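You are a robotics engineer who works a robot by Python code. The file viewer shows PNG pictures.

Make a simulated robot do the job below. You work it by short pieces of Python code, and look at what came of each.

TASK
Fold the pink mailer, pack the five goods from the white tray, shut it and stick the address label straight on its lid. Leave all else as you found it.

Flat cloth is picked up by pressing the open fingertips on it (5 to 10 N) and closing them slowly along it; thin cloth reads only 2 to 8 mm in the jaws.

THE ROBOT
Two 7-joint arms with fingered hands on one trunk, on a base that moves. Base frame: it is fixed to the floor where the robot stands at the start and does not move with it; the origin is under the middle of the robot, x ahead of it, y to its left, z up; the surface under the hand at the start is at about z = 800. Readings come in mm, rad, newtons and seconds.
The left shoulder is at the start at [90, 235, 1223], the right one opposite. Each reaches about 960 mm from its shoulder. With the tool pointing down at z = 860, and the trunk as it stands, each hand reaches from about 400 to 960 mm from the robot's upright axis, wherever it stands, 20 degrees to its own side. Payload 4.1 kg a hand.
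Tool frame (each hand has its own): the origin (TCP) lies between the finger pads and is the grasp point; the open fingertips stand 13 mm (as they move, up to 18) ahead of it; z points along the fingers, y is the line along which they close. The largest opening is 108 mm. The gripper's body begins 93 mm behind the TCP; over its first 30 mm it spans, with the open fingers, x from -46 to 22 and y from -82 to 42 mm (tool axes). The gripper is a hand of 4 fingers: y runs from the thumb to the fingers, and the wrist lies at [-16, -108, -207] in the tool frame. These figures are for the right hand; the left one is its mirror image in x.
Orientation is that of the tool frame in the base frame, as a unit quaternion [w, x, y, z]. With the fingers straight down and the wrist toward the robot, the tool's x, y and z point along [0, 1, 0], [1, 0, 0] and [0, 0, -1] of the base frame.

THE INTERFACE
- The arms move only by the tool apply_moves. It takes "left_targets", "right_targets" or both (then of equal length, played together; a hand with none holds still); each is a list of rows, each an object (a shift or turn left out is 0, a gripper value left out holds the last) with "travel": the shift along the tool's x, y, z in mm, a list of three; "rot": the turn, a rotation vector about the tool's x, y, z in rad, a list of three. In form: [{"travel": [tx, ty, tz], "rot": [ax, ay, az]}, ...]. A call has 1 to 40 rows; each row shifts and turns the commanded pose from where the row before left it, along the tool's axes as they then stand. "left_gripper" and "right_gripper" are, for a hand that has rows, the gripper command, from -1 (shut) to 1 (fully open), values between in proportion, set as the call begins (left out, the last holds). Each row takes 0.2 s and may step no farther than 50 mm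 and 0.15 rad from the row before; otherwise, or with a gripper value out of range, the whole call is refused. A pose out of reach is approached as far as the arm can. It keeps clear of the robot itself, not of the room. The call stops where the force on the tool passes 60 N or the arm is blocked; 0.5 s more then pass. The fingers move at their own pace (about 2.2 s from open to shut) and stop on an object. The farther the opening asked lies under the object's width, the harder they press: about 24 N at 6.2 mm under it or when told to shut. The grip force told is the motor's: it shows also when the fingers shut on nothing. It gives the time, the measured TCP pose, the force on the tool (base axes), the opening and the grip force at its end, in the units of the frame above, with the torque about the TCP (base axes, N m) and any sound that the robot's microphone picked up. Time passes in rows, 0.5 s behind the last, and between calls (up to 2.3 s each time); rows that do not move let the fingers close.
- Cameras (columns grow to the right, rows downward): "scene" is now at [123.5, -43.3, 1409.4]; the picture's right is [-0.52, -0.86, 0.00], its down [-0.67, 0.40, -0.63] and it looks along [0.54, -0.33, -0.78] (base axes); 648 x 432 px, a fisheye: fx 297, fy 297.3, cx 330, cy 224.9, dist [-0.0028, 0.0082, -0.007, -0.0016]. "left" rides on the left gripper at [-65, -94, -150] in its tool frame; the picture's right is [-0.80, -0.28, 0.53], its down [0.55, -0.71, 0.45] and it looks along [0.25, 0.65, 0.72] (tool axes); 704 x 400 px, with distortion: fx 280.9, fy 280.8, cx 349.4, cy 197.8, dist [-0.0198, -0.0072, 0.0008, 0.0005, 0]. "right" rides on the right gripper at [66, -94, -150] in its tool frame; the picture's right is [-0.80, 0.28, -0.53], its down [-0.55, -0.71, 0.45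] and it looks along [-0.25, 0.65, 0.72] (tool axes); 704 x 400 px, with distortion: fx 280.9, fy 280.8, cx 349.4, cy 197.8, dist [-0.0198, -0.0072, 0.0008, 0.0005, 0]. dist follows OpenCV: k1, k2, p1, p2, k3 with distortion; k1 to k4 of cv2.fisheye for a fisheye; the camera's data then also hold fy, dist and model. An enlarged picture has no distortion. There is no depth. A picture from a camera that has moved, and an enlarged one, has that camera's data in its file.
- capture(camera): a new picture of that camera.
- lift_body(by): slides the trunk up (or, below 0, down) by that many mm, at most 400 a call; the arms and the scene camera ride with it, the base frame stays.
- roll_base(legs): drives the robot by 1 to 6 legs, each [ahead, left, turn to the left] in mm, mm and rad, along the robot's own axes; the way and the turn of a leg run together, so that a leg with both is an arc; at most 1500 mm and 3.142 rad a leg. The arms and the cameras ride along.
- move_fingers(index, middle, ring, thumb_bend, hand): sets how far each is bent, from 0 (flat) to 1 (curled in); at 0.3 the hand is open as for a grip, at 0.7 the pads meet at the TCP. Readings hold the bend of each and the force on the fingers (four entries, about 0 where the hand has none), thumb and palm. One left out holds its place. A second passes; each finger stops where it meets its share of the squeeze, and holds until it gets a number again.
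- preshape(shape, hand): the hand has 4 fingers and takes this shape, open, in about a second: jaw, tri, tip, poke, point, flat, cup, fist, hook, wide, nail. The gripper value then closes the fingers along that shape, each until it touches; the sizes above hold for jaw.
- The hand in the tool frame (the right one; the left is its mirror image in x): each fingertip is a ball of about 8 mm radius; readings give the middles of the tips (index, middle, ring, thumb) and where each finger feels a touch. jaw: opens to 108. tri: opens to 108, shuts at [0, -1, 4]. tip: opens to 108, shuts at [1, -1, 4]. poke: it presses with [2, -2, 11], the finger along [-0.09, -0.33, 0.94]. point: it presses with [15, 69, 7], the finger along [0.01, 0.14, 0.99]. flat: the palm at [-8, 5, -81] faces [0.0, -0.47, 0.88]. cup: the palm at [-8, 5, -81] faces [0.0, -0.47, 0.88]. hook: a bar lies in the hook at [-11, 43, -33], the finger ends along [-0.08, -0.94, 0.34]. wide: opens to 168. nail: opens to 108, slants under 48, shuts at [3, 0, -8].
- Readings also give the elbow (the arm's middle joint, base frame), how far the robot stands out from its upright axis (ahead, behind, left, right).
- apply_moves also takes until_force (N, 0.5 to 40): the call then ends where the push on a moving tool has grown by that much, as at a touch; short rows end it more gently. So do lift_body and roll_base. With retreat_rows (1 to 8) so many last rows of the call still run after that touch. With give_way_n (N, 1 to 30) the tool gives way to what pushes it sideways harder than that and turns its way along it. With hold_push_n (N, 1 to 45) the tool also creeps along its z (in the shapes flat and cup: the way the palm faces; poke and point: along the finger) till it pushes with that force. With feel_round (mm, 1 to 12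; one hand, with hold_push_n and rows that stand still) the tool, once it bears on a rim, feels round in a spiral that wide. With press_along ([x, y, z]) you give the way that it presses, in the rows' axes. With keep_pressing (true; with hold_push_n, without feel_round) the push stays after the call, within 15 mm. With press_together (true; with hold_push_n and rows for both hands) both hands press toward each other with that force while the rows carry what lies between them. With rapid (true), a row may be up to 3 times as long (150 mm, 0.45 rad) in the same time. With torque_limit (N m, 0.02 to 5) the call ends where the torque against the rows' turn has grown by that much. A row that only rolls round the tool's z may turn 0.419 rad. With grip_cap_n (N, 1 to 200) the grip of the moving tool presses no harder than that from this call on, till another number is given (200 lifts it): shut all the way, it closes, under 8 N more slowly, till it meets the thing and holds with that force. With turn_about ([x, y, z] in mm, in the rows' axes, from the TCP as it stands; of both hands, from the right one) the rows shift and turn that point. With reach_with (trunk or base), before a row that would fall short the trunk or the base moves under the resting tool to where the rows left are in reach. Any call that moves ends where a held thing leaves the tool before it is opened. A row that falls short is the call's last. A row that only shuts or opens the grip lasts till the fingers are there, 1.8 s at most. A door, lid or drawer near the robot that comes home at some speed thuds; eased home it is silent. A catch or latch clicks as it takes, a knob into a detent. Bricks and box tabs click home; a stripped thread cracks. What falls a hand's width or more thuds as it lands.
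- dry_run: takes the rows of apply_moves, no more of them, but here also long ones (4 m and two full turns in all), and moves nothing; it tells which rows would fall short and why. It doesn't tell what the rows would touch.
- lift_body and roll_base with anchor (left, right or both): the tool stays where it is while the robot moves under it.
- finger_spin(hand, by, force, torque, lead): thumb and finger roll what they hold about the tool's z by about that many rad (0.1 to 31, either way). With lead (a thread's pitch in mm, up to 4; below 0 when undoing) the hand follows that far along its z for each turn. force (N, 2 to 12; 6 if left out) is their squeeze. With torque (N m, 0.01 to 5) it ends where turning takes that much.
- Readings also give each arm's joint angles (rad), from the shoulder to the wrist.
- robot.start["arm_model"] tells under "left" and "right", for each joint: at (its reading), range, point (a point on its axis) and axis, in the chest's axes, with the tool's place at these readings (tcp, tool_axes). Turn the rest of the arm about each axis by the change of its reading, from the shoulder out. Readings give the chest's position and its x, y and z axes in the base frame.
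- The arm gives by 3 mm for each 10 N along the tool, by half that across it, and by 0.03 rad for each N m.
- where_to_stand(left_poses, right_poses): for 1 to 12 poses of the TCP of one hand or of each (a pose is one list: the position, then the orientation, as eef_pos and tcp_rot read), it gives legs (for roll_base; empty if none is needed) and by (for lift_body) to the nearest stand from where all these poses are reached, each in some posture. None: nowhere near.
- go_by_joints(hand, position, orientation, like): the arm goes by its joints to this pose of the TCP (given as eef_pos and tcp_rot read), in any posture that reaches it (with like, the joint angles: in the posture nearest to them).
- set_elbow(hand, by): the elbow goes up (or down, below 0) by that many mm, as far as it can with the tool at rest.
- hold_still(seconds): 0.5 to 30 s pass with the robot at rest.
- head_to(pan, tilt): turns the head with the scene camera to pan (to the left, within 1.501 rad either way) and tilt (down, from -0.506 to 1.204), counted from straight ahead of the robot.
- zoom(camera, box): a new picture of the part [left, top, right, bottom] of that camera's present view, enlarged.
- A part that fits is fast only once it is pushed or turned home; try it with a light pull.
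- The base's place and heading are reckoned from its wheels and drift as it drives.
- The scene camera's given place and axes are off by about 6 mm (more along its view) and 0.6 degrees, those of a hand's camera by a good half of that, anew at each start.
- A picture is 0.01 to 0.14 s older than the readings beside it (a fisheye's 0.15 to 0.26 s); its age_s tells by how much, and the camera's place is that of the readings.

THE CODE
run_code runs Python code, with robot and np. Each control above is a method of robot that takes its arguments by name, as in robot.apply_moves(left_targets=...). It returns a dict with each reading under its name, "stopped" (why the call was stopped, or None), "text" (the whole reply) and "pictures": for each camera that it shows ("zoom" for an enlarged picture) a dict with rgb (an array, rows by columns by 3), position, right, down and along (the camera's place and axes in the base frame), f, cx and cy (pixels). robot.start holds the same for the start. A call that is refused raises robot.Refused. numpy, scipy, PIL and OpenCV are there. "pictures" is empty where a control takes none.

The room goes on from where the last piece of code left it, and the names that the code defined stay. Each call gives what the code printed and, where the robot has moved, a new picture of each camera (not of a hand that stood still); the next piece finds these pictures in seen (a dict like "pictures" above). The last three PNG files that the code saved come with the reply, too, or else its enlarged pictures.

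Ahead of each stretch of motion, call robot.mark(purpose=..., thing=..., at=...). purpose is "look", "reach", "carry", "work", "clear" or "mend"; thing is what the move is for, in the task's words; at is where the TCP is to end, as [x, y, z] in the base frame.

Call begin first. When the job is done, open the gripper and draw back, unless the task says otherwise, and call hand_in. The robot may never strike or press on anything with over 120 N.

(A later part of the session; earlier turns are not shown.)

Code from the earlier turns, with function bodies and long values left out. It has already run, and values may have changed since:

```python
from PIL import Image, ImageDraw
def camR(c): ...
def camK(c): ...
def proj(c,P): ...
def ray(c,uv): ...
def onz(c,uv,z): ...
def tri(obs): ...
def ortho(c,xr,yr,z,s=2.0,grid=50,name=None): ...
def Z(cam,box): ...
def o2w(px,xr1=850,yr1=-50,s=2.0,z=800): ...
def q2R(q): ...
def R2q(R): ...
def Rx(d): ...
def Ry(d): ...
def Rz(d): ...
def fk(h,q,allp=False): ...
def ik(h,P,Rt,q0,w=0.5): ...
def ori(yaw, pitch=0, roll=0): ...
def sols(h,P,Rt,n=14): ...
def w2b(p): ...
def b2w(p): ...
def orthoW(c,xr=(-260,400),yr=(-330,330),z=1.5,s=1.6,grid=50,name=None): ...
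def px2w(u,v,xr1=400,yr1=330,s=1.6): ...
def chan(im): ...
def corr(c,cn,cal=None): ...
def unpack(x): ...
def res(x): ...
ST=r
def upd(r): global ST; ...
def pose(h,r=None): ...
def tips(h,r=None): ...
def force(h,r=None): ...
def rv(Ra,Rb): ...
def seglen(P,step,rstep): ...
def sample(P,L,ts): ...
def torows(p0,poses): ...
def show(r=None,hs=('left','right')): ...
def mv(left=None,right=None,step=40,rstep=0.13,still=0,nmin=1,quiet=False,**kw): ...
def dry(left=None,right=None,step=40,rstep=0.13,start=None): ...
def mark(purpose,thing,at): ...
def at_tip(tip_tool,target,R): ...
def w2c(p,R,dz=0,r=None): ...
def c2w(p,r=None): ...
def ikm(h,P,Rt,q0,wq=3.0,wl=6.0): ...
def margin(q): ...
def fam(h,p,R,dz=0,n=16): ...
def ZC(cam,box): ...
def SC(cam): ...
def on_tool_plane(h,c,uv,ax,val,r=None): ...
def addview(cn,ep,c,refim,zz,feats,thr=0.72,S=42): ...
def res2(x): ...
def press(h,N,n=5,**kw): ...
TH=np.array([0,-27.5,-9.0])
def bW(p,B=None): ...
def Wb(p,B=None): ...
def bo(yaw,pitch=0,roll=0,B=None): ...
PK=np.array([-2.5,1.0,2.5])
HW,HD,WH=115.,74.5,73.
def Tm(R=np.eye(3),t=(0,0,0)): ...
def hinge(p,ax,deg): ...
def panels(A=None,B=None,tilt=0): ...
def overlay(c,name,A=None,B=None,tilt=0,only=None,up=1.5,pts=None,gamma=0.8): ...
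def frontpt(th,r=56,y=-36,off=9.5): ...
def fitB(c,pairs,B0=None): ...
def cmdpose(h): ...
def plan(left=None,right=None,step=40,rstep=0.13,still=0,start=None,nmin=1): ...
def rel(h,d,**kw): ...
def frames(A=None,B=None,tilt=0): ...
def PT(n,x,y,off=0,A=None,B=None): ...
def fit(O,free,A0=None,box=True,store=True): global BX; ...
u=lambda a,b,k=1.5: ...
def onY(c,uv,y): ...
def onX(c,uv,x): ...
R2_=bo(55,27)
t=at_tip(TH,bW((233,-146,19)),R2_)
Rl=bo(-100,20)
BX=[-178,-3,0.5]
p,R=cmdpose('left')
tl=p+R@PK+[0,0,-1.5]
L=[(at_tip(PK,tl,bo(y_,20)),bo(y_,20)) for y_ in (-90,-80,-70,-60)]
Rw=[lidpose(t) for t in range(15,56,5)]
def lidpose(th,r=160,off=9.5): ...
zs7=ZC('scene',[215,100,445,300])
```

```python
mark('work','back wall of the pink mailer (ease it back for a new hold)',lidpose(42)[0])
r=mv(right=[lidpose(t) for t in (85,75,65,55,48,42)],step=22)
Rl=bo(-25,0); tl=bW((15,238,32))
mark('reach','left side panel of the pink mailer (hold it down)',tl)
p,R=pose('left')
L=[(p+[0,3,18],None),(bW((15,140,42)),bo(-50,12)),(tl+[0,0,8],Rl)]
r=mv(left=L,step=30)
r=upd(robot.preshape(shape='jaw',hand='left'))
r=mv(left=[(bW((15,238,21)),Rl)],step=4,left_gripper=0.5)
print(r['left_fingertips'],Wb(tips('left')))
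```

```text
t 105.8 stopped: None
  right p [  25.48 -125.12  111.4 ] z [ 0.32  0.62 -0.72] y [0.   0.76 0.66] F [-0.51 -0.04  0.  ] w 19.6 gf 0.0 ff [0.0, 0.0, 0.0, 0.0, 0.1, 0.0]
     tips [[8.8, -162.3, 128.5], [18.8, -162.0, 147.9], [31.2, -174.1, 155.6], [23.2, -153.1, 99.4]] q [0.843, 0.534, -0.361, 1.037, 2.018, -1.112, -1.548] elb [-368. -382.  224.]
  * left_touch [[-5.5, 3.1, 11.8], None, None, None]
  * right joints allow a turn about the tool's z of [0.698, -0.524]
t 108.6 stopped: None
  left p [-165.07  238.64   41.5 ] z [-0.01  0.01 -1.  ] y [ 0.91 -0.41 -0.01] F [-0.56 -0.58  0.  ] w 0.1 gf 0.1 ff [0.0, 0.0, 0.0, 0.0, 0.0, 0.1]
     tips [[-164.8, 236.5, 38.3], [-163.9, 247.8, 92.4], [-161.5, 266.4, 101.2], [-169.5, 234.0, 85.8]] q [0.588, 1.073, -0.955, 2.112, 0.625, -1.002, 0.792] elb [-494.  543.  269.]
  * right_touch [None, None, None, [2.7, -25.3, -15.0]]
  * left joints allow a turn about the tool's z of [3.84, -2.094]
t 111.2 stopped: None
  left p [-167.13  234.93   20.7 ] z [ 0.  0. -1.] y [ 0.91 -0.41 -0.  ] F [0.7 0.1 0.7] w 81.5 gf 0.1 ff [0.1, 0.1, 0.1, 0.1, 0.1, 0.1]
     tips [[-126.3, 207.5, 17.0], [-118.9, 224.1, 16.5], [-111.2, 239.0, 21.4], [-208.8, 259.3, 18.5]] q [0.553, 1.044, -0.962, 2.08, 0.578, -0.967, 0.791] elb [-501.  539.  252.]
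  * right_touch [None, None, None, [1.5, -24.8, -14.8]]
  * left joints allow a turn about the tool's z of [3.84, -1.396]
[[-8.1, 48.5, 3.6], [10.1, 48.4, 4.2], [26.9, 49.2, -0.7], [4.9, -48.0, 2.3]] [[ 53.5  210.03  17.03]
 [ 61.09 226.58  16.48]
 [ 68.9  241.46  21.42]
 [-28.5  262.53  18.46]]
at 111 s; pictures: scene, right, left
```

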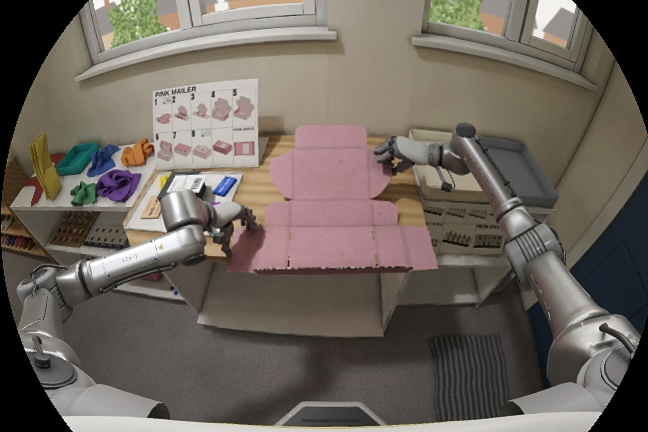

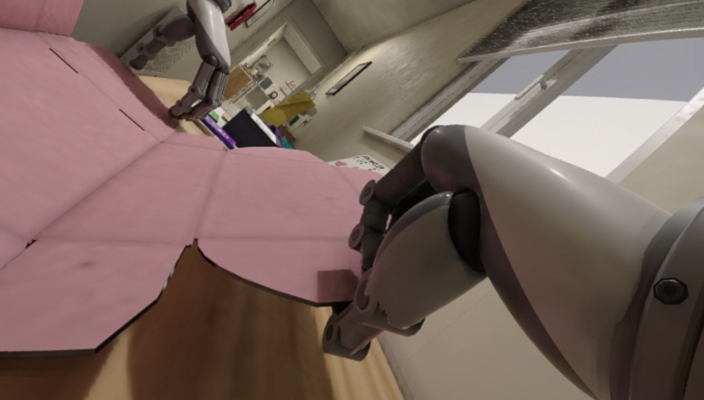

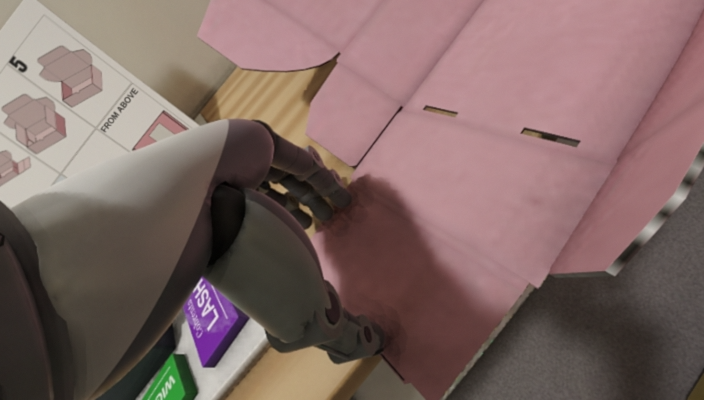

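```python
p,R=pose('left')
r=mv(left=[(p+[8,-3,-6.5],bo(-25,1.2))],step=3,left_gripper=0.3)
press('left',22,n=8)
mark('work','back wall of the pink mailer (over-fold it by the lid)',lidpose(135)[0])
r=mv(right=[lidpose(t) for t in (50,60,70,80,90,100,110,118,126)],step=16,still=3)
zs7=ZC('scene',[200,130,460,330]); overlay(zs7,'a.png',A=dict(B=123),pts=[tips('right')[3]])
```

```text
t 112.7 stopped: None
  left p [-158.73  229.96   15.2 ] z [ 0.02 -0.01 -1.  ] y [ 0.91 -0.42  0.02] F [ 0.78 -0.19  3.1 ] w 70.2 gf 0.1 ff [0.1, 0.0, 0.0, 0.0, 3.0, 0.1]
     tips [[-123.5, 204.5, 12.8], [-114.8, 220.9, 11.5], [-106.6, 236.3, 16.0], [-195.7, 252.9, 12.0]] q [0.56, 1.03, -0.976, 2.051, 0.555, -0.93, 0.799] elb [-496.  535.  252.]
  * left_touch [None, None, None, [1.1, -48.4, 12.9]]
  * left joints allow a turn about the tool's z of [3.84, -1.396]
t 114.8 stopped: None
  left p [-155.72  229.26   13.8 ] z [ 0.01 -0.   -1.  ] y [ 0.91 -0.42  0.01] F [ 1.72  0.18 23.6 ] w 71.4 gf 9.1 ff [0.0, 5.1, 0.1, 0.0, 19.0, 0.0]
     tips [[-120.7, 204.7, 10.0], [-111.9, 220.1, 9.7], [-103.6, 235.4, 14.3], [-193.6, 252.1, 9.9]] q [0.576, 1.021, -0.984, 2.039, 0.571, -0.942, 0.789] elb [-491.  530.  250.]
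  * left_mean force [1.75, -0.39, 19.32]
  * left_still pressing with 22
  * left_touch [None, [11.1, 41.5, 13.2], None, [0.6, -48.8, 11.5]]
  * right_mean force [0.07, -0.16, -0.28]
  * right_touch [None, None, None, [2.5, -24.8, -15.3]]
  * left joints allow a turn about the tool's z of [3.84, -1.396]
t 118.9 stopped: None
  right p [-196.61 -121.92  142.9 ] z [ 0.66  0.67 -0.35] y [-0.6   0.74  0.3 ] F [ 1.54 -3.2   0.5 ] w 21.0 gf 2.9 ff [0.1, 1.5, 0.0, 0.1, 3.8, 0.0]
     tips [[-215.0, -161.6, 148.7], [-223.1, -158.9, 168.7], [-219.3, -167.7, 185.0], [-182.7, -151.9, 138.8]] q [0.23, 0.714, -0.222, 2.065, 1.932, -0.941, -2.059] elb [-569. -484.  136.]
  * left_mean force [0.91, 1.36, 21.95]
  * left_still pressing with 22
  * left_touch [None, [11.8, 40.7, 12.5], None, [0.5, -50.5, 11.1]]
  * right_mean force [-0.06, -3.35, 1.24]
  * right_touch [None, [-16.6, -0.6, -31.6], None, [4.5, -28.0, -10.6]]
  * right joints allow a turn about the tool's z of [2.618, -4.363]
at 119 s; pictures: scene, right, left, a.png
```

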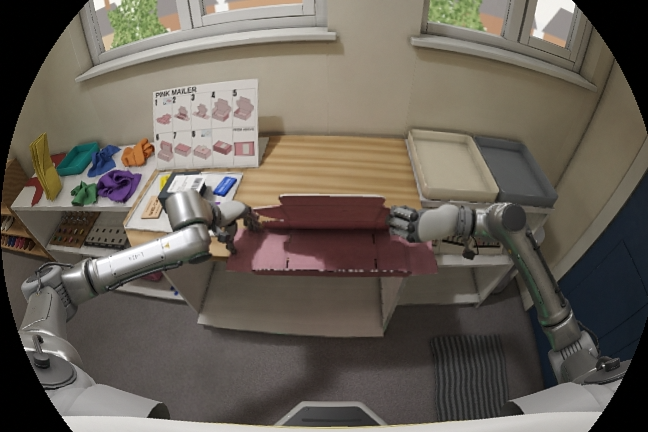

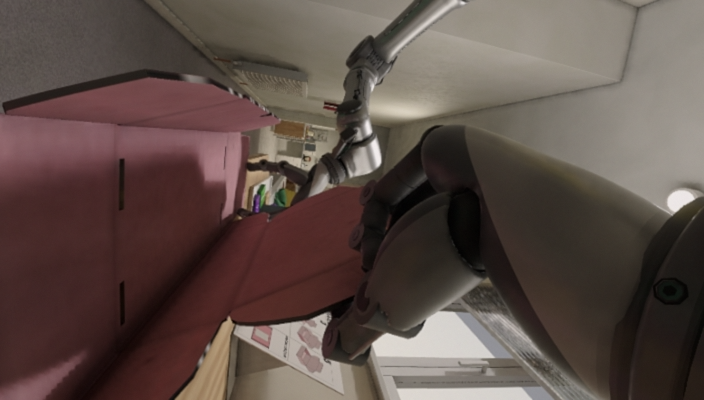

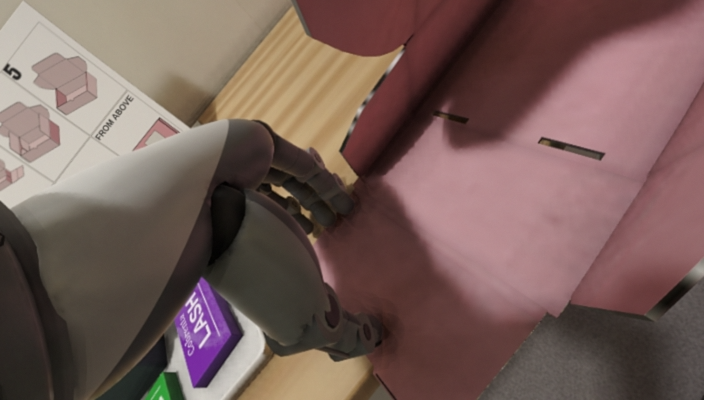

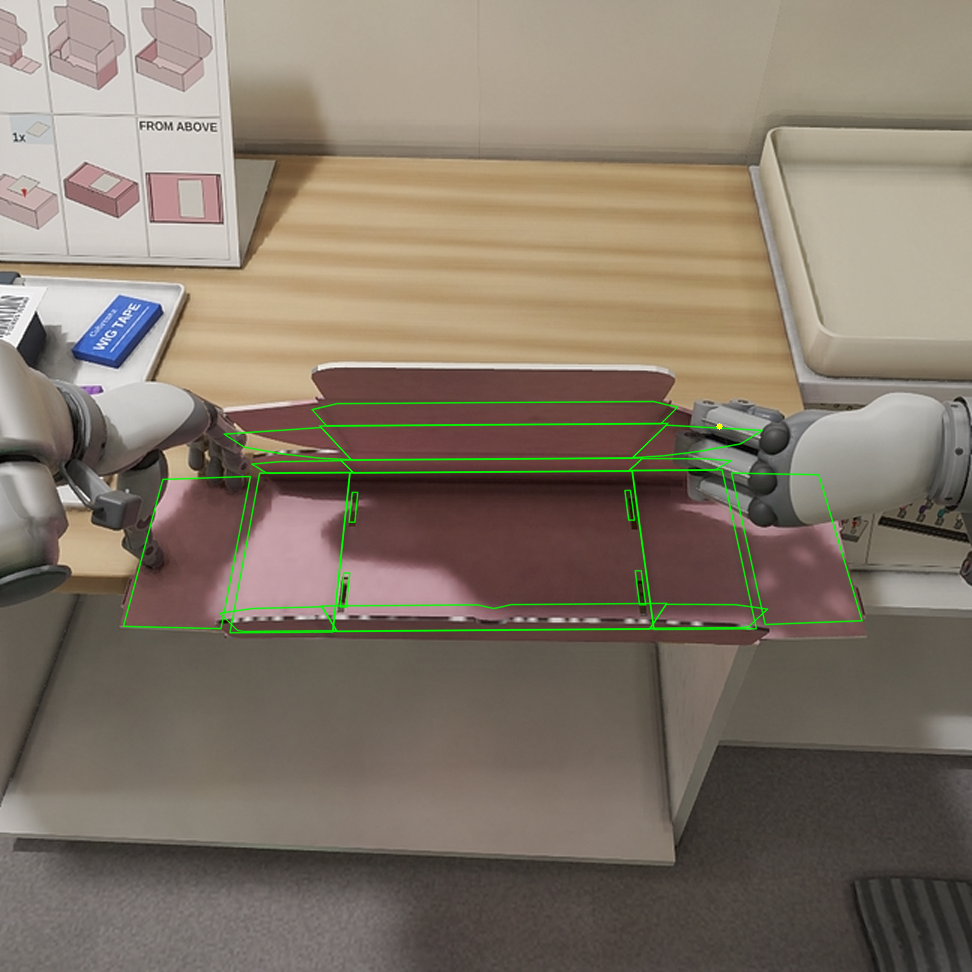

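```python
cr=SC('right'); cl=SC('left')
O=[(zs7,'iR',(-69,-266),u(866,637)),(zs7,'iL',(-69,266),u(120,627)),(cr,'base',(-39,-109.3),(122,184)),(cr,'base',(39,-109.3),(122,303)),(cl,'base',(-39,109.3),(572,149)),(cl,'base',(39,109.3),(451,117)),
 (cr,'B',(148,-108),(229,318)),(cl,'B',(148,108),(405,46)),(zs7,'tuck',(358,84),u(332,364)),(zs7,'tuck',(358,-84),u(655,365)),(zs7,'F',(-137,0),u(487,622))]
fit(O,['B','lid','F'],dict(B=115))
print(Wb(tips('right')))
overlay(cr,'a.png',pts=[tips('right')[3]],gamma=0.6)
```

```text
{'B': 112.5, 'lid': 6.6, 'F': 69.6} box [-186.9   -2.8   -0.7] res [1.  1.7 1.1 0.8 1.7 1.6 0.9 3.6 1.  2.6 2.1]
[[ -26.15 -159.21  148.66]
 [ -34.34 -156.56  168.69]
 [ -30.36 -165.33  185.02]
 [   6.03 -149.1   138.77]]
at 119 s; pictures: a.png
```

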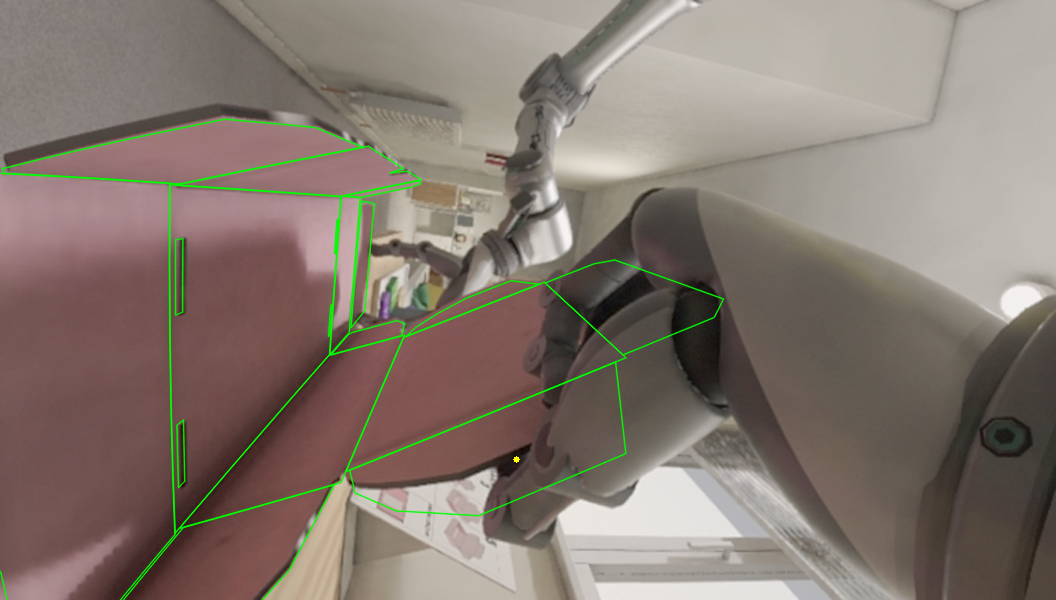

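```python
def lidpose2(th,r=155,off=9.5,y=-148):
    t=np.radians(th); R_=Rz(BX[2])@Ry(-np.interp(th,[50,120,126,145],[20,63,78,96]))@ori(90,42)
    return at_tip(TH,bW((HD+r*np.cos(t)+off*np.sin(t),y,1+r*np.sin(t)-off*np.cos(t))),R_),R_
W_=[lidpose2(t) for t in (126,132,138,143)]
d=dry(right=W_,step=8)
assert 'short' not in d['text']
r=mv(right=W_,step=8,rstep=0.08,still=5)
zs7=ZC('scene',[200,130,460,330]); overlay(SC('right'),'a.png',A=dict(B=133,lid=7),gamma=0.6); overlay(SC('left'),'b.png',A=dict(B=133,lid=7),gamma=0.6)
```

```text
9 rows: every row is in reach
right fingertips at the last pose, as now bent (base frame): [[170.0, -503.0, 894.0], [155.0, -495.0, 907.0], [147.0, -502.0, 924.0], [205.0, -502.0, 903.0]]
t 120.0 stopped: stopped in row 4 (right hand): the held thing left the tool; the commanded pose is now the measured one
  right p [-205.42 -123.5   137.9 ] z [ 0.71  0.67 -0.21] y [-0.64  0.75  0.2 ] F [ 1.15 -0.4  -0.6 ] w 20.3 gf 1.2 ff [0.1, 0.4, 0.1, 0.1, 1.6, 0.0]
     tips [[-224.7, -163.1, 139.6], [-236.3, -160.7, 157.9], [-235.5, -169.8, 174.5], [-192.6, -152.4, 134.4]] q [0.159, 0.67, -0.185, 2.079, 1.939, -0.944, -2.283] elb [-595. -474.  117.]
  * left_still pressing with 22
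  * left_touch [None, [12.2, 40.8, 12.8], None, [1.2, -49.6, 10.8]]
  * right_touch [None, [-17.3, -0.3, -29.7], None, [4.5, -25.7, -11.3]]
  * right joints allow a turn about the tool's z of [2.967, -4.363]
  * stopped in row 4 (right hand) the held thing left the tool; the commanded pose is now the measured one
at 120 s; pictures: scene, right, a.png, b.png
```

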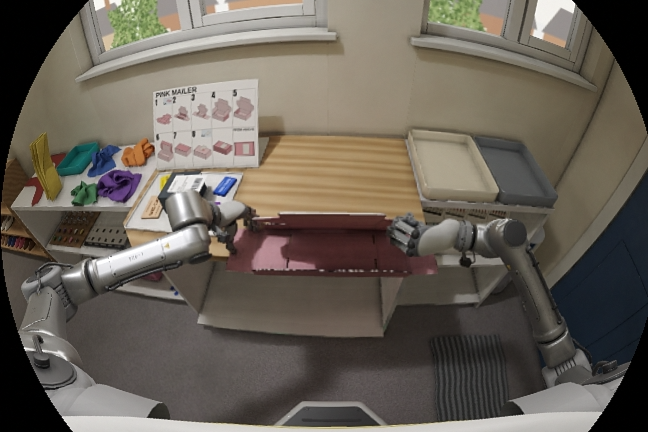

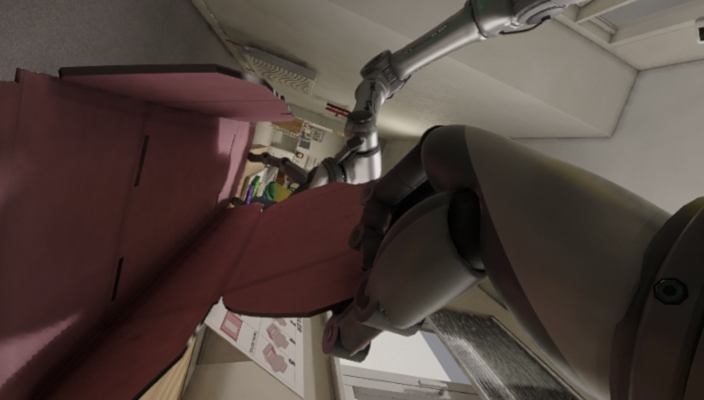

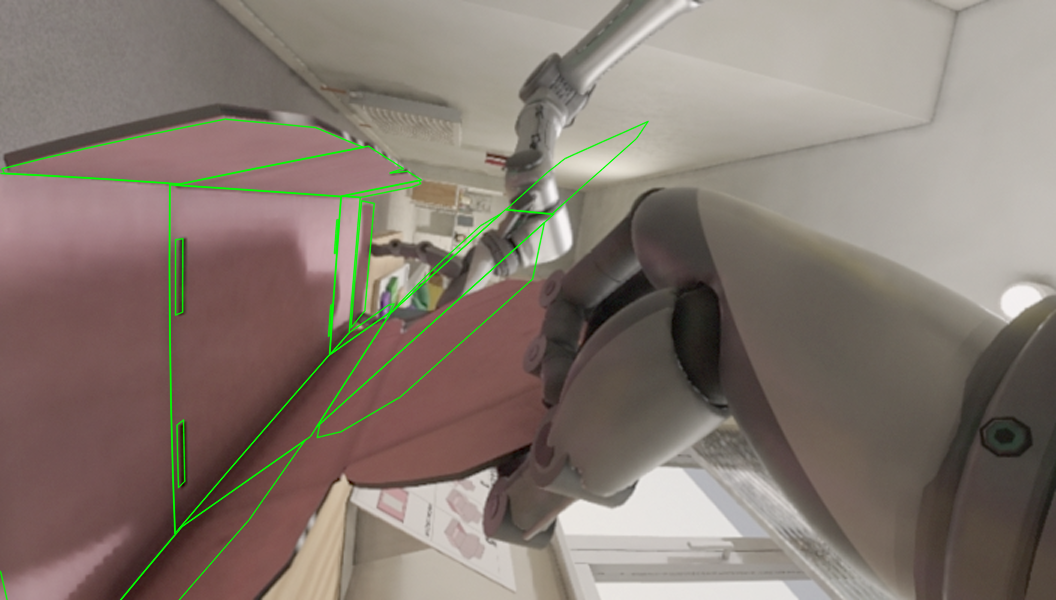

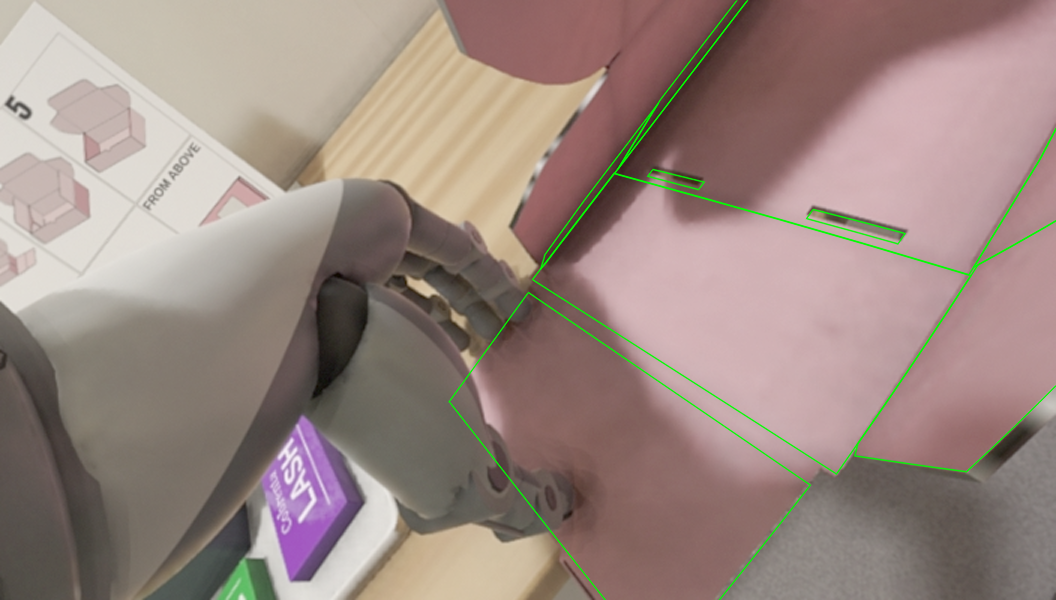

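```python
def CAP(cam): return corr(robot.capture(camera=cam)['pictures'][cam],cam)
W_=[lidpose2(t) for t in (130,136,143)]
r=mv(right=W_,step=8,rstep=0.08,still=5)
cr=CAP('right'); cl=CAP('left')
overlay(cr,'a.png',A=dict(B=133,lid=7),gamma=0.6); overlay(cl,'b.png',A=dict(B=133,lid=7),gamma=0.6)
```

```text
t 121.1 stopped: stopped in row 4 (right hand): the held thing left the tool; the commanded pose is now the measured one
  right p [-216.13 -123.87  127.7 ] z [ 0.74  0.66 -0.12] y [-0.65  0.75  0.11] F [ 1.06 -0.42  1.1 ] w 20.3 gf 0.4 ff [0.1, 0.0, 0.0, 0.0, 1.0, 0.0]
     tips [[-235.9, -163.3, 127.1], [-249.7, -160.6, 143.7], [-251.1, -169.6, 160.3], [-203.5, -151.5, 126.4]] q [0.101, 0.634, -0.166, 2.093, 1.929, -0.956, -2.449] elb [-614. -464.  107.]
  * left_still pressing with 22
  * left_touch [None, [12.4, 42.7, 12.6], None, [0.5, -50.2, 11.2]]
  * right_touch [None, None, None, [3.7, -25.7, -12.1]]
  * right joints allow a turn about the tool's z of [3.316, -4.189]
  * stopped in row 4 (right hand) the held thing left the tool; the commanded pose is now the measured one
at 121 s; pictures: scene, right, a.png, b.png
```

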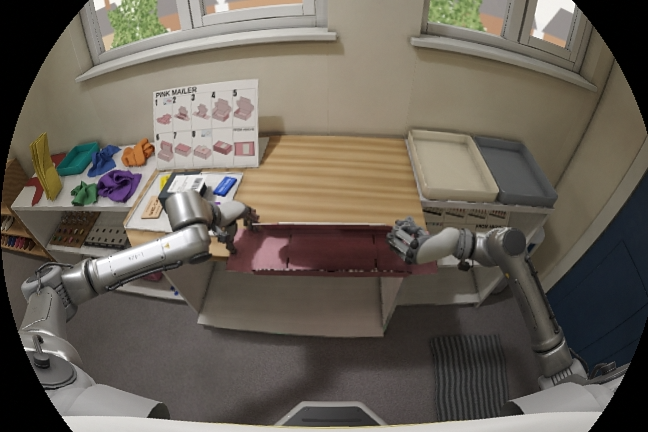

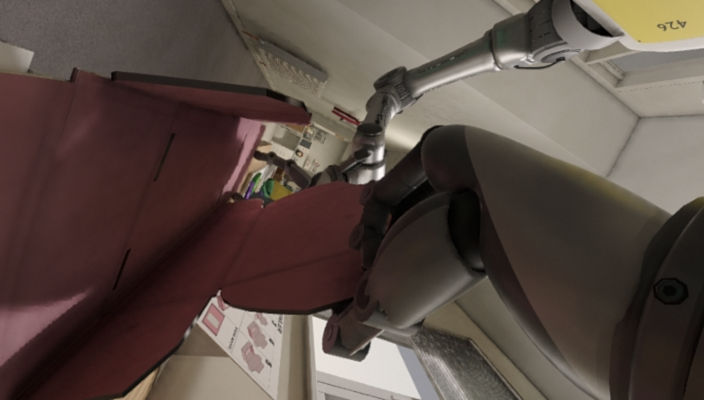

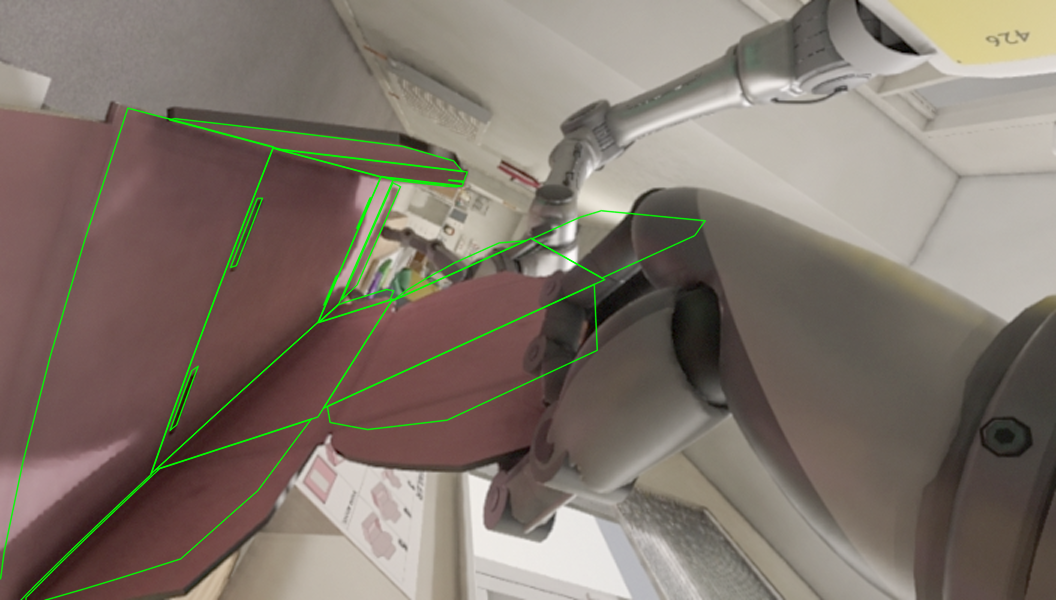

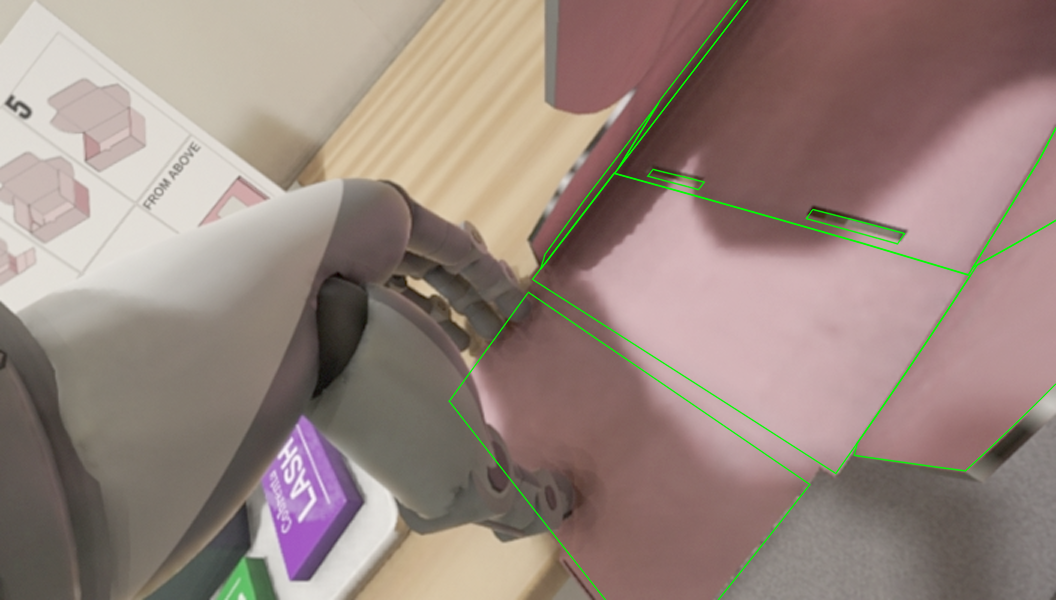

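```python
W_=[lidpose2(t) for t in (136,143)]
r=mv(right=W_,step=8,rstep=0.08,still=6)
cr=CAP('right'); cl=CAP('left')
overlay(cr,'a.png',A=dict(B=133,lid=7),gamma=0.6); overlay(cl,'b.png',A=dict(B=133,lid=7),gamma=0.6)
```

```text
t 124.1 stopped: None
  right p [-241.97 -123.37  102.6 ] z [0.75 0.66 0.05] y [-0.66  0.75 -0.05] F [ 0.96 -1.18  1.8 ] w 20.3 gf 0.5 ff [0.0, 0.0, 0.0, 0.0, 1.6, 0.0]
     tips [[-261.0, -162.9, 97.8], [-278.3, -160.1, 110.7], [-283.5, -169.0, 126.6], [-229.4, -151.0, 104.5]] q [-0.005, 0.555, -0.136, 2.077, 1.943, -1.018, -2.8] elb [-653. -440.   85.]
  * left_mean force [0.46, 0.14, 23.03]
  * left_still pressing with 22
  * left_touch [None, [11.5, 43.0, 12.9], None, [1.2, -49.8, 11.3]]
  * right_mean force [1.0, -0.54, 0.72]
  * right_touch [None, None, None, [3.3, -25.5, -10.4]]
  * right joints allow a turn about the tool's z of [3.665, -4.887]
at 124 s; pictures: scene, right, a.png, b.png
```

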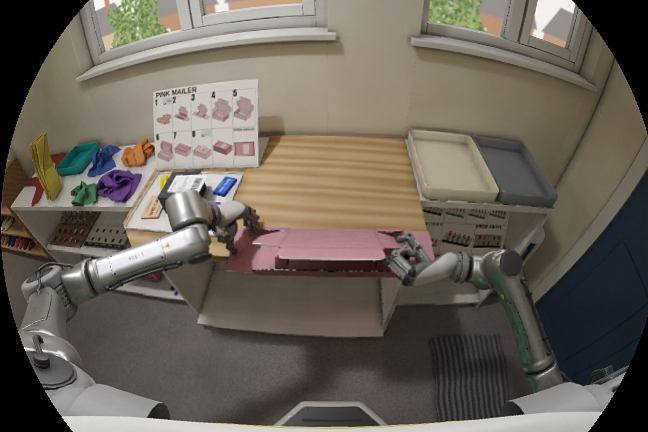

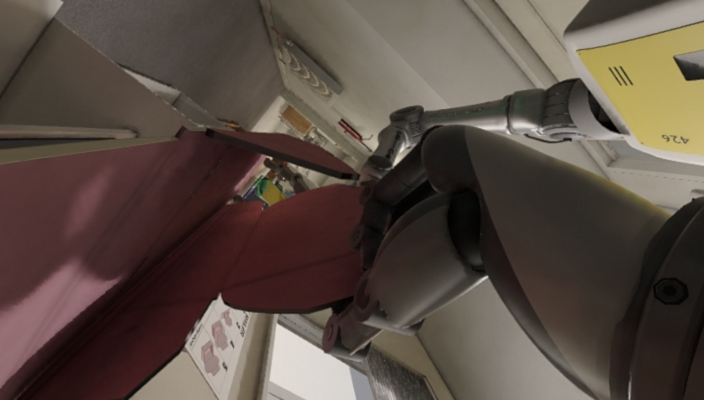

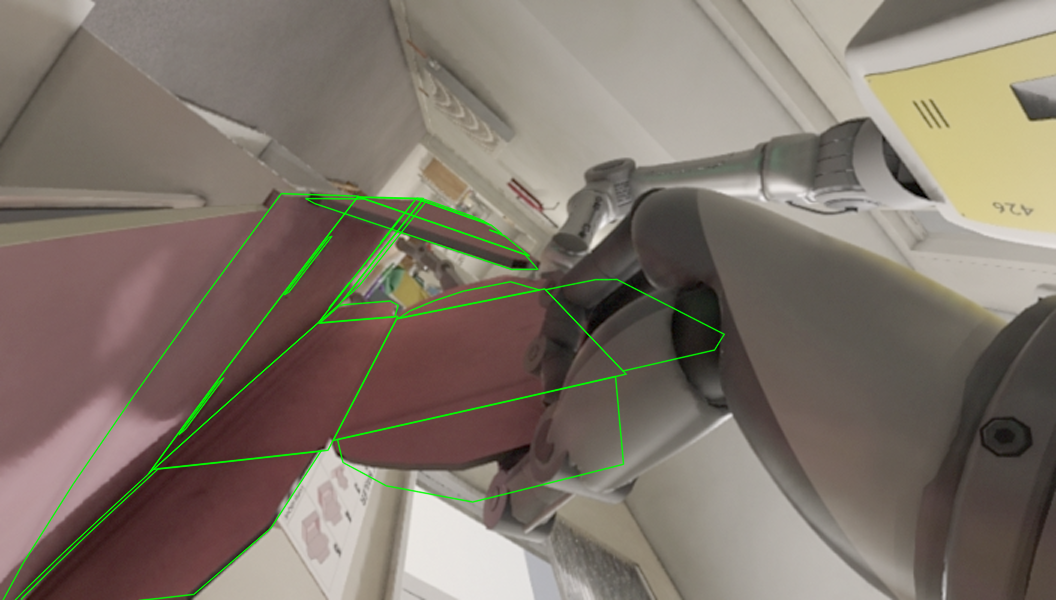

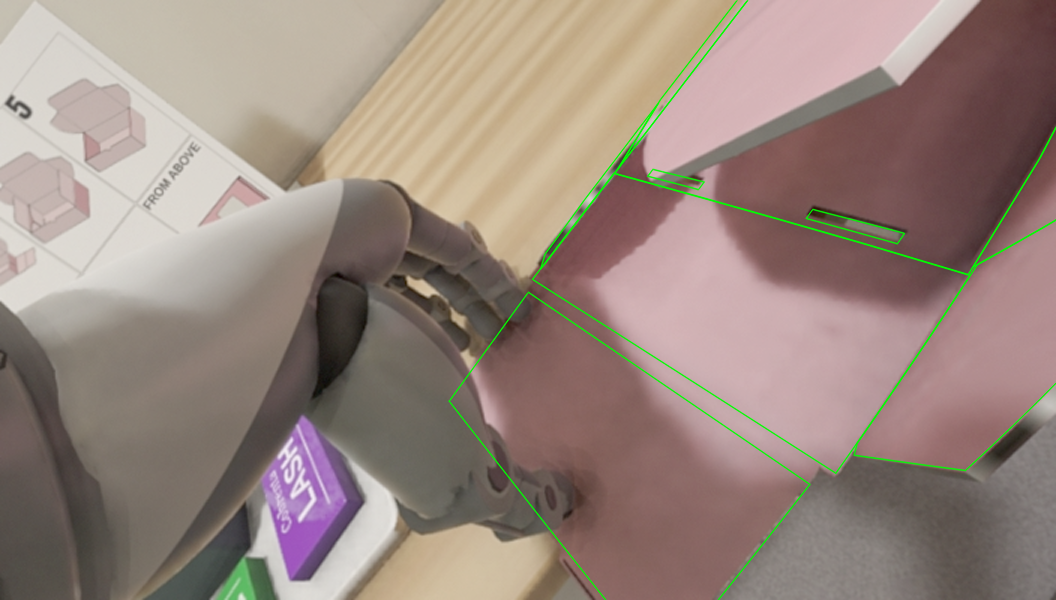

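```python
def lidpose3(th,r=155,off=9.5,y=-150):
    t=np.radians(th); R_=Rz(BX[2])@Ry(-np.interp(th,[50,100,145],[15,55,97]))@ori(90,np.interp(th,[60,100],[36,42]))
    return at_tip(TH,bW((HD+r*np.cos(t)+off*np.sin(t),y,1+r*np.sin(t)-off*np.cos(t))),R_),R_
W_=[lidpose3(t) for t in (132,120,108,96,84,74,66)]+[lidpose3(62,y=-195)]
mark('clear','back wall of the pink mailer',W_[-1][0])
r=mv(right=W_,step=22)
zs7=ZC('scene',[200,100,460,330]); cr=CAP('right'); cl=CAP('left')
Image.fromarray(zs7['rgb']).save('a.png')
```

```text
t 126.9 stopped: None
  right p [ -39.75 -171.92  139.3 ] z [ 0.35  0.59 -0.73] y [-0.24  0.81  0.54] F [0.6 0.8 0.3] w 19.9 gf 0.0 ff [0.0, 0.1, 0.0, 0.0, 0.1, 0.1]
     tips [[-53.3, -209.5, 158.2], [-47.2, -205.5, 178.7], [-34.7, -213.4, 190.2], [-35.7, -200.0, 130.7]] q [0.735, 0.71, -0.361, 1.344, 2.049, -1.203, -1.606] elb [-410. -446.  227.]
  * left_still pressing with 22
  * left_touch [None, [12.5, 41.6, 13.2], None, [1.0, -49.9, 11.3]]
  * right joints allow a turn about the tool's z of [0.873, -1.92]
at 127 s; pictures: scene, right, a.png
```

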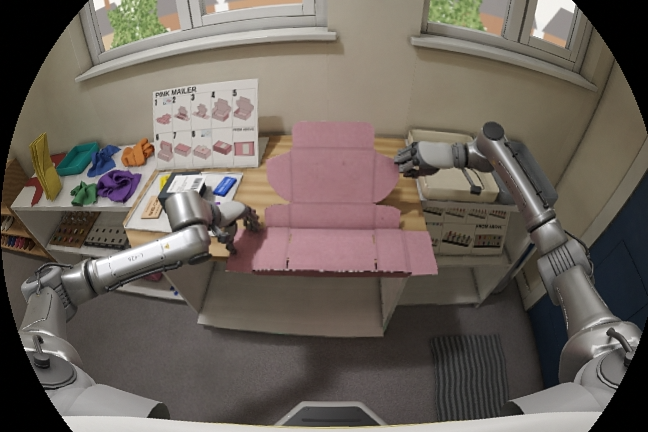

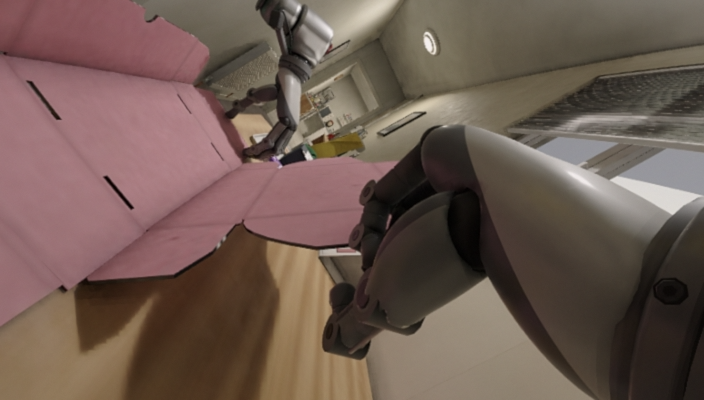

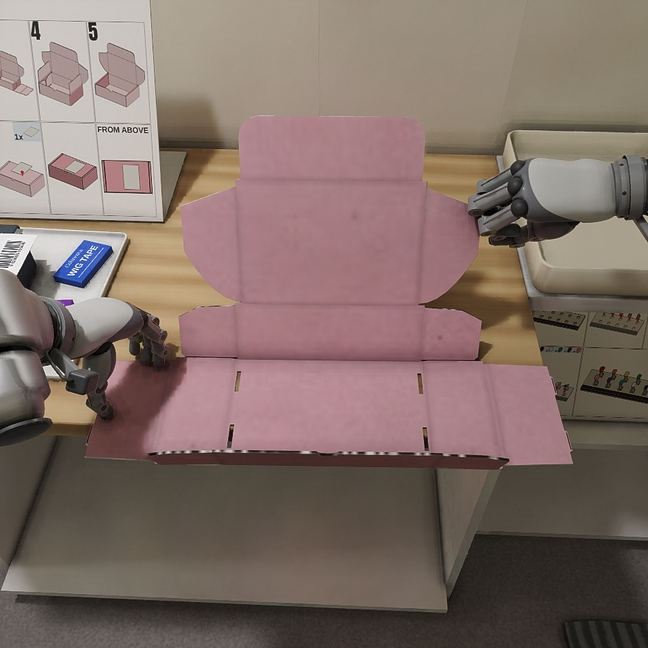

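```python
O=[(zs7,'iR',(-69,-266),(573,463)),(zs7,'iL',(-69,266),(85,457)),(zs7,'iR',(69,-266),(547,366)),(cr,'base',(-39,-109.3),(44,100)),(cr,'base',(39,-109.3),(118,192)),(zs7,'base',(39,109.3),(237,382)),(zs7,'base',(39,-109.3),(420,384)),
 (cr,'B',(148,-108),(242,222)),(zs7,'B',(148,108),(240,303)),(zs7,'B',(148,-108),(421,305)),(zs7,'lid',(291.5,104),(236,180)),(zs7,'lid',(291.5,-104),(426,182)),(zs7,'F',(-137,0),(326,455)),(cr,'F',(-137,0),(149,20)),
 (cr,'fR',(212,-166),(318,249)),(cr,'eBR',(130,-182),(176,277))]
fit(O,['B','lid','F','fR','eBR'],dict(B=65,lid=0))
overlay(cr,'a.png',gamma=0.7)
```

```text
{'B': 63.6, 'lid': 0.9, 'F': 69.1, 'fR': -0.2, 'eBR': -1.8} box [-185.9   -3.1   -1. ] res [2.2 0.4 1.7 1.6 1.1 1.2 0.4 1.2 0.8 1.  1.4 1.  1.5 3.4 0.9 0.2]
at 127 s; pictures: a.png
```

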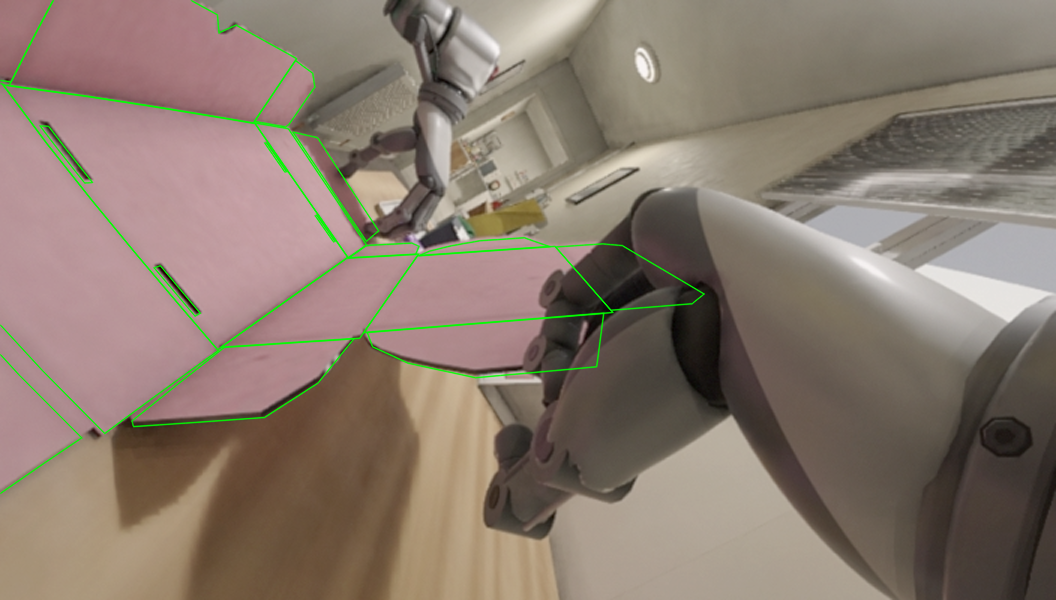

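```python
PKR=np.array([2.5,1.0,2.5])
def earpt(front,s,phi,beta,l=47,h=42,off=9.5):
    # ball centre for an ear at angle phi, wall at beta; s=+1 left, -1 right
    f=np.radians(phi); b=np.radians(beta); sg=-1 if front else 1
    lat=l*np.cos(f)+off*np.sin(f); n=l*np.sin(f)-off*np.cos(f)
    return np.array([sg*(HD+h*np.cos(b)-n*np.sin(b)), s*(112+lat), 1+h*np.sin(b)+n*np.cos(b)])
Rl=bo(-65,20); Rr=bo(65,42)
preB=np.array([122,-205,48.])
mark('reach','rear right ear of the pink mailer',at_tip(PKR,bW(preB),Rr))
p,R=pose('left')
r=mv(left=[(p+[0,0,32],None)],right=[(at_tip(PKR,bW((135,-225,85)),Rr),Rr)],step=25)
r=upd(robot.preshape(shape='poke',hand='left')); r=upd(robot.preshape(shape='poke',hand='right'))
r=mv(left=[(at_tip(PK,bW((10,140,42)),bo(-55,15)),bo(-55,15)),(at_tip(PK,bW((10,25,32)),Rl),Rl),(at_tip(PK,bW((10,15,15)),Rl),Rl)],right=[(at_tip(PKR,bW(preB),Rr),Rr),(at_tip(PKR,bW((118,-160,40)),Rr),Rr)],step=28)
press('left',15,n=6)
print(ST['right_fingertips'],Wb(tips('right')))
zs7=ZC('scene',[290,140,470,300]); overlay(zs7,'a.png',pts=[tips('right')[0]])
```

```text
t 128.9 stopped: None
  left p [-158.29  229.15   46.  ] z [ 0.02 -0.01 -1.  ] y [ 0.91 -0.41  0.02] F [0.21 0.37 0.2 ] w 68.0 gf 0.1 ff [0.1, 0.1, 0.0, 0.1, 0.1, 0.1]
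     tips [[-123.2, 204.7, 42.7], [-116.1, 221.4, 41.9], [-106.2, 235.5, 46.7], [-195.4, 251.4, 43.0]] q [0.59, 1.065, -0.951, 2.105, 0.609, -0.974, 0.805] elb [-494.  539.  266.]
  right p [ -51.18 -235.11   87.1 ] z [ 0.28  0.6  -0.75] y [0.33 0.67 0.66] F [-0.92 -0.78  1.1 ] w 19.9 gf 0.0 ff [0.1, 0.1, 0.0, 0.0, 0.1, 0.0]
     tips [[-71.6, -269.2, 106.3], [-57.6, -273.0, 122.6], [-46.5, -287.5, 126.8], [-62.6, -259.7, 75.0]] q [0.527, 0.784, -0.325, 1.433, 2.065, -0.906, -1.189] elb [-477. -483.  195.]
  * left joints allow a turn about the tool's z of [3.84, -2.094]
  * right joints allow a turn about the tool's z of [0.524, -2.269]
t 135.4 stopped: None
  left p [-172.86   16.18   14.8 ] z [ 0.14 -0.31 -0.94] y [ 0.39 -0.86  0.34] F [-0.87  0.48  0.5 ] w 0.0 gf 0.1 ff [0.0, 0.0, 0.1, 0.1, 0.0, 0.1]
     tips [[-173.6, 13.4, 11.9], [-172.0, 39.4, 61.0], [-159.7, 53.4, 67.7], [-185.9, 30.2, 54.8]] q [0.726, 0.796, -1.176, 1.937, 0.794, -0.466, 0.195] elb [-428.  458.  222.]
  right p [ -70.62 -167.66   41.1 ] z [ 0.29  0.6  -0.74] y [0.32 0.67 0.67] F [-0.87  0.48 -0.6 ] w 0.2 gf 0.2 ff [0.1, 0.0, 0.0, 0.0, 0.0, 0.0]
     tips [[-72.8, -164.7, 39.3], [-77.7, -204.6, 75.5], [-66.3, -220.8, 80.0], [-89.6, -193.4, 72.6]] q [0.482, 0.703, -0.415, 1.515, 1.981, -0.764, -1.187] elb [-484. -462.  166.]
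  * left joints allow a turn about the tool's z of [0.175, -2.094]
  * right joints allow a turn about the tool's z of [0.349, -2.443]
t 136.9 stopped: None
  left p [-171.04   16.39   12.7 ] z [ 0.15 -0.32 -0.94] y [ 0.38 -0.85  0.35] F [ 0.01  1.04 15.6 ] w 0.0 gf 0.2 ff [15.4, 0.0, 0.0, 0.0, 0.1, 0.0]
     tips [[-173.7, 15.3, 10.0], [-170.3, 39.9, 58.8], [-158.1, 53.9, 65.5], [-185.5, 31.1, 53.1]] q [0.726, 0.791, -1.183, 1.92, 0.801, -0.445, 0.18] elb [-429.  455.  221.]
  * left_mean force [-0.28, 0.77, 12.04]
  * left_still pressing with 15
  * left_touch [[-5.1, 3.1, 10.4], None, None, None]
  * right_mean force [-0.1, -0.17, 0.04]
  * left joints allow a turn about the tool's z of [0.175, -1.92]
[[3.3, 0.1, 2.5], [-9.7, -4.1, -49.9], [-27.0, -8.3, -59.6], [5.9, -2.3, -44.4]] [[ 115.24 -159.55   39.69]
 [ 110.86 -199.51   75.97]
 [ 122.51 -215.47   80.49]
 [  98.81 -188.42   72.98]]
at 137 s; pictures: scene, right, left, a.png
```

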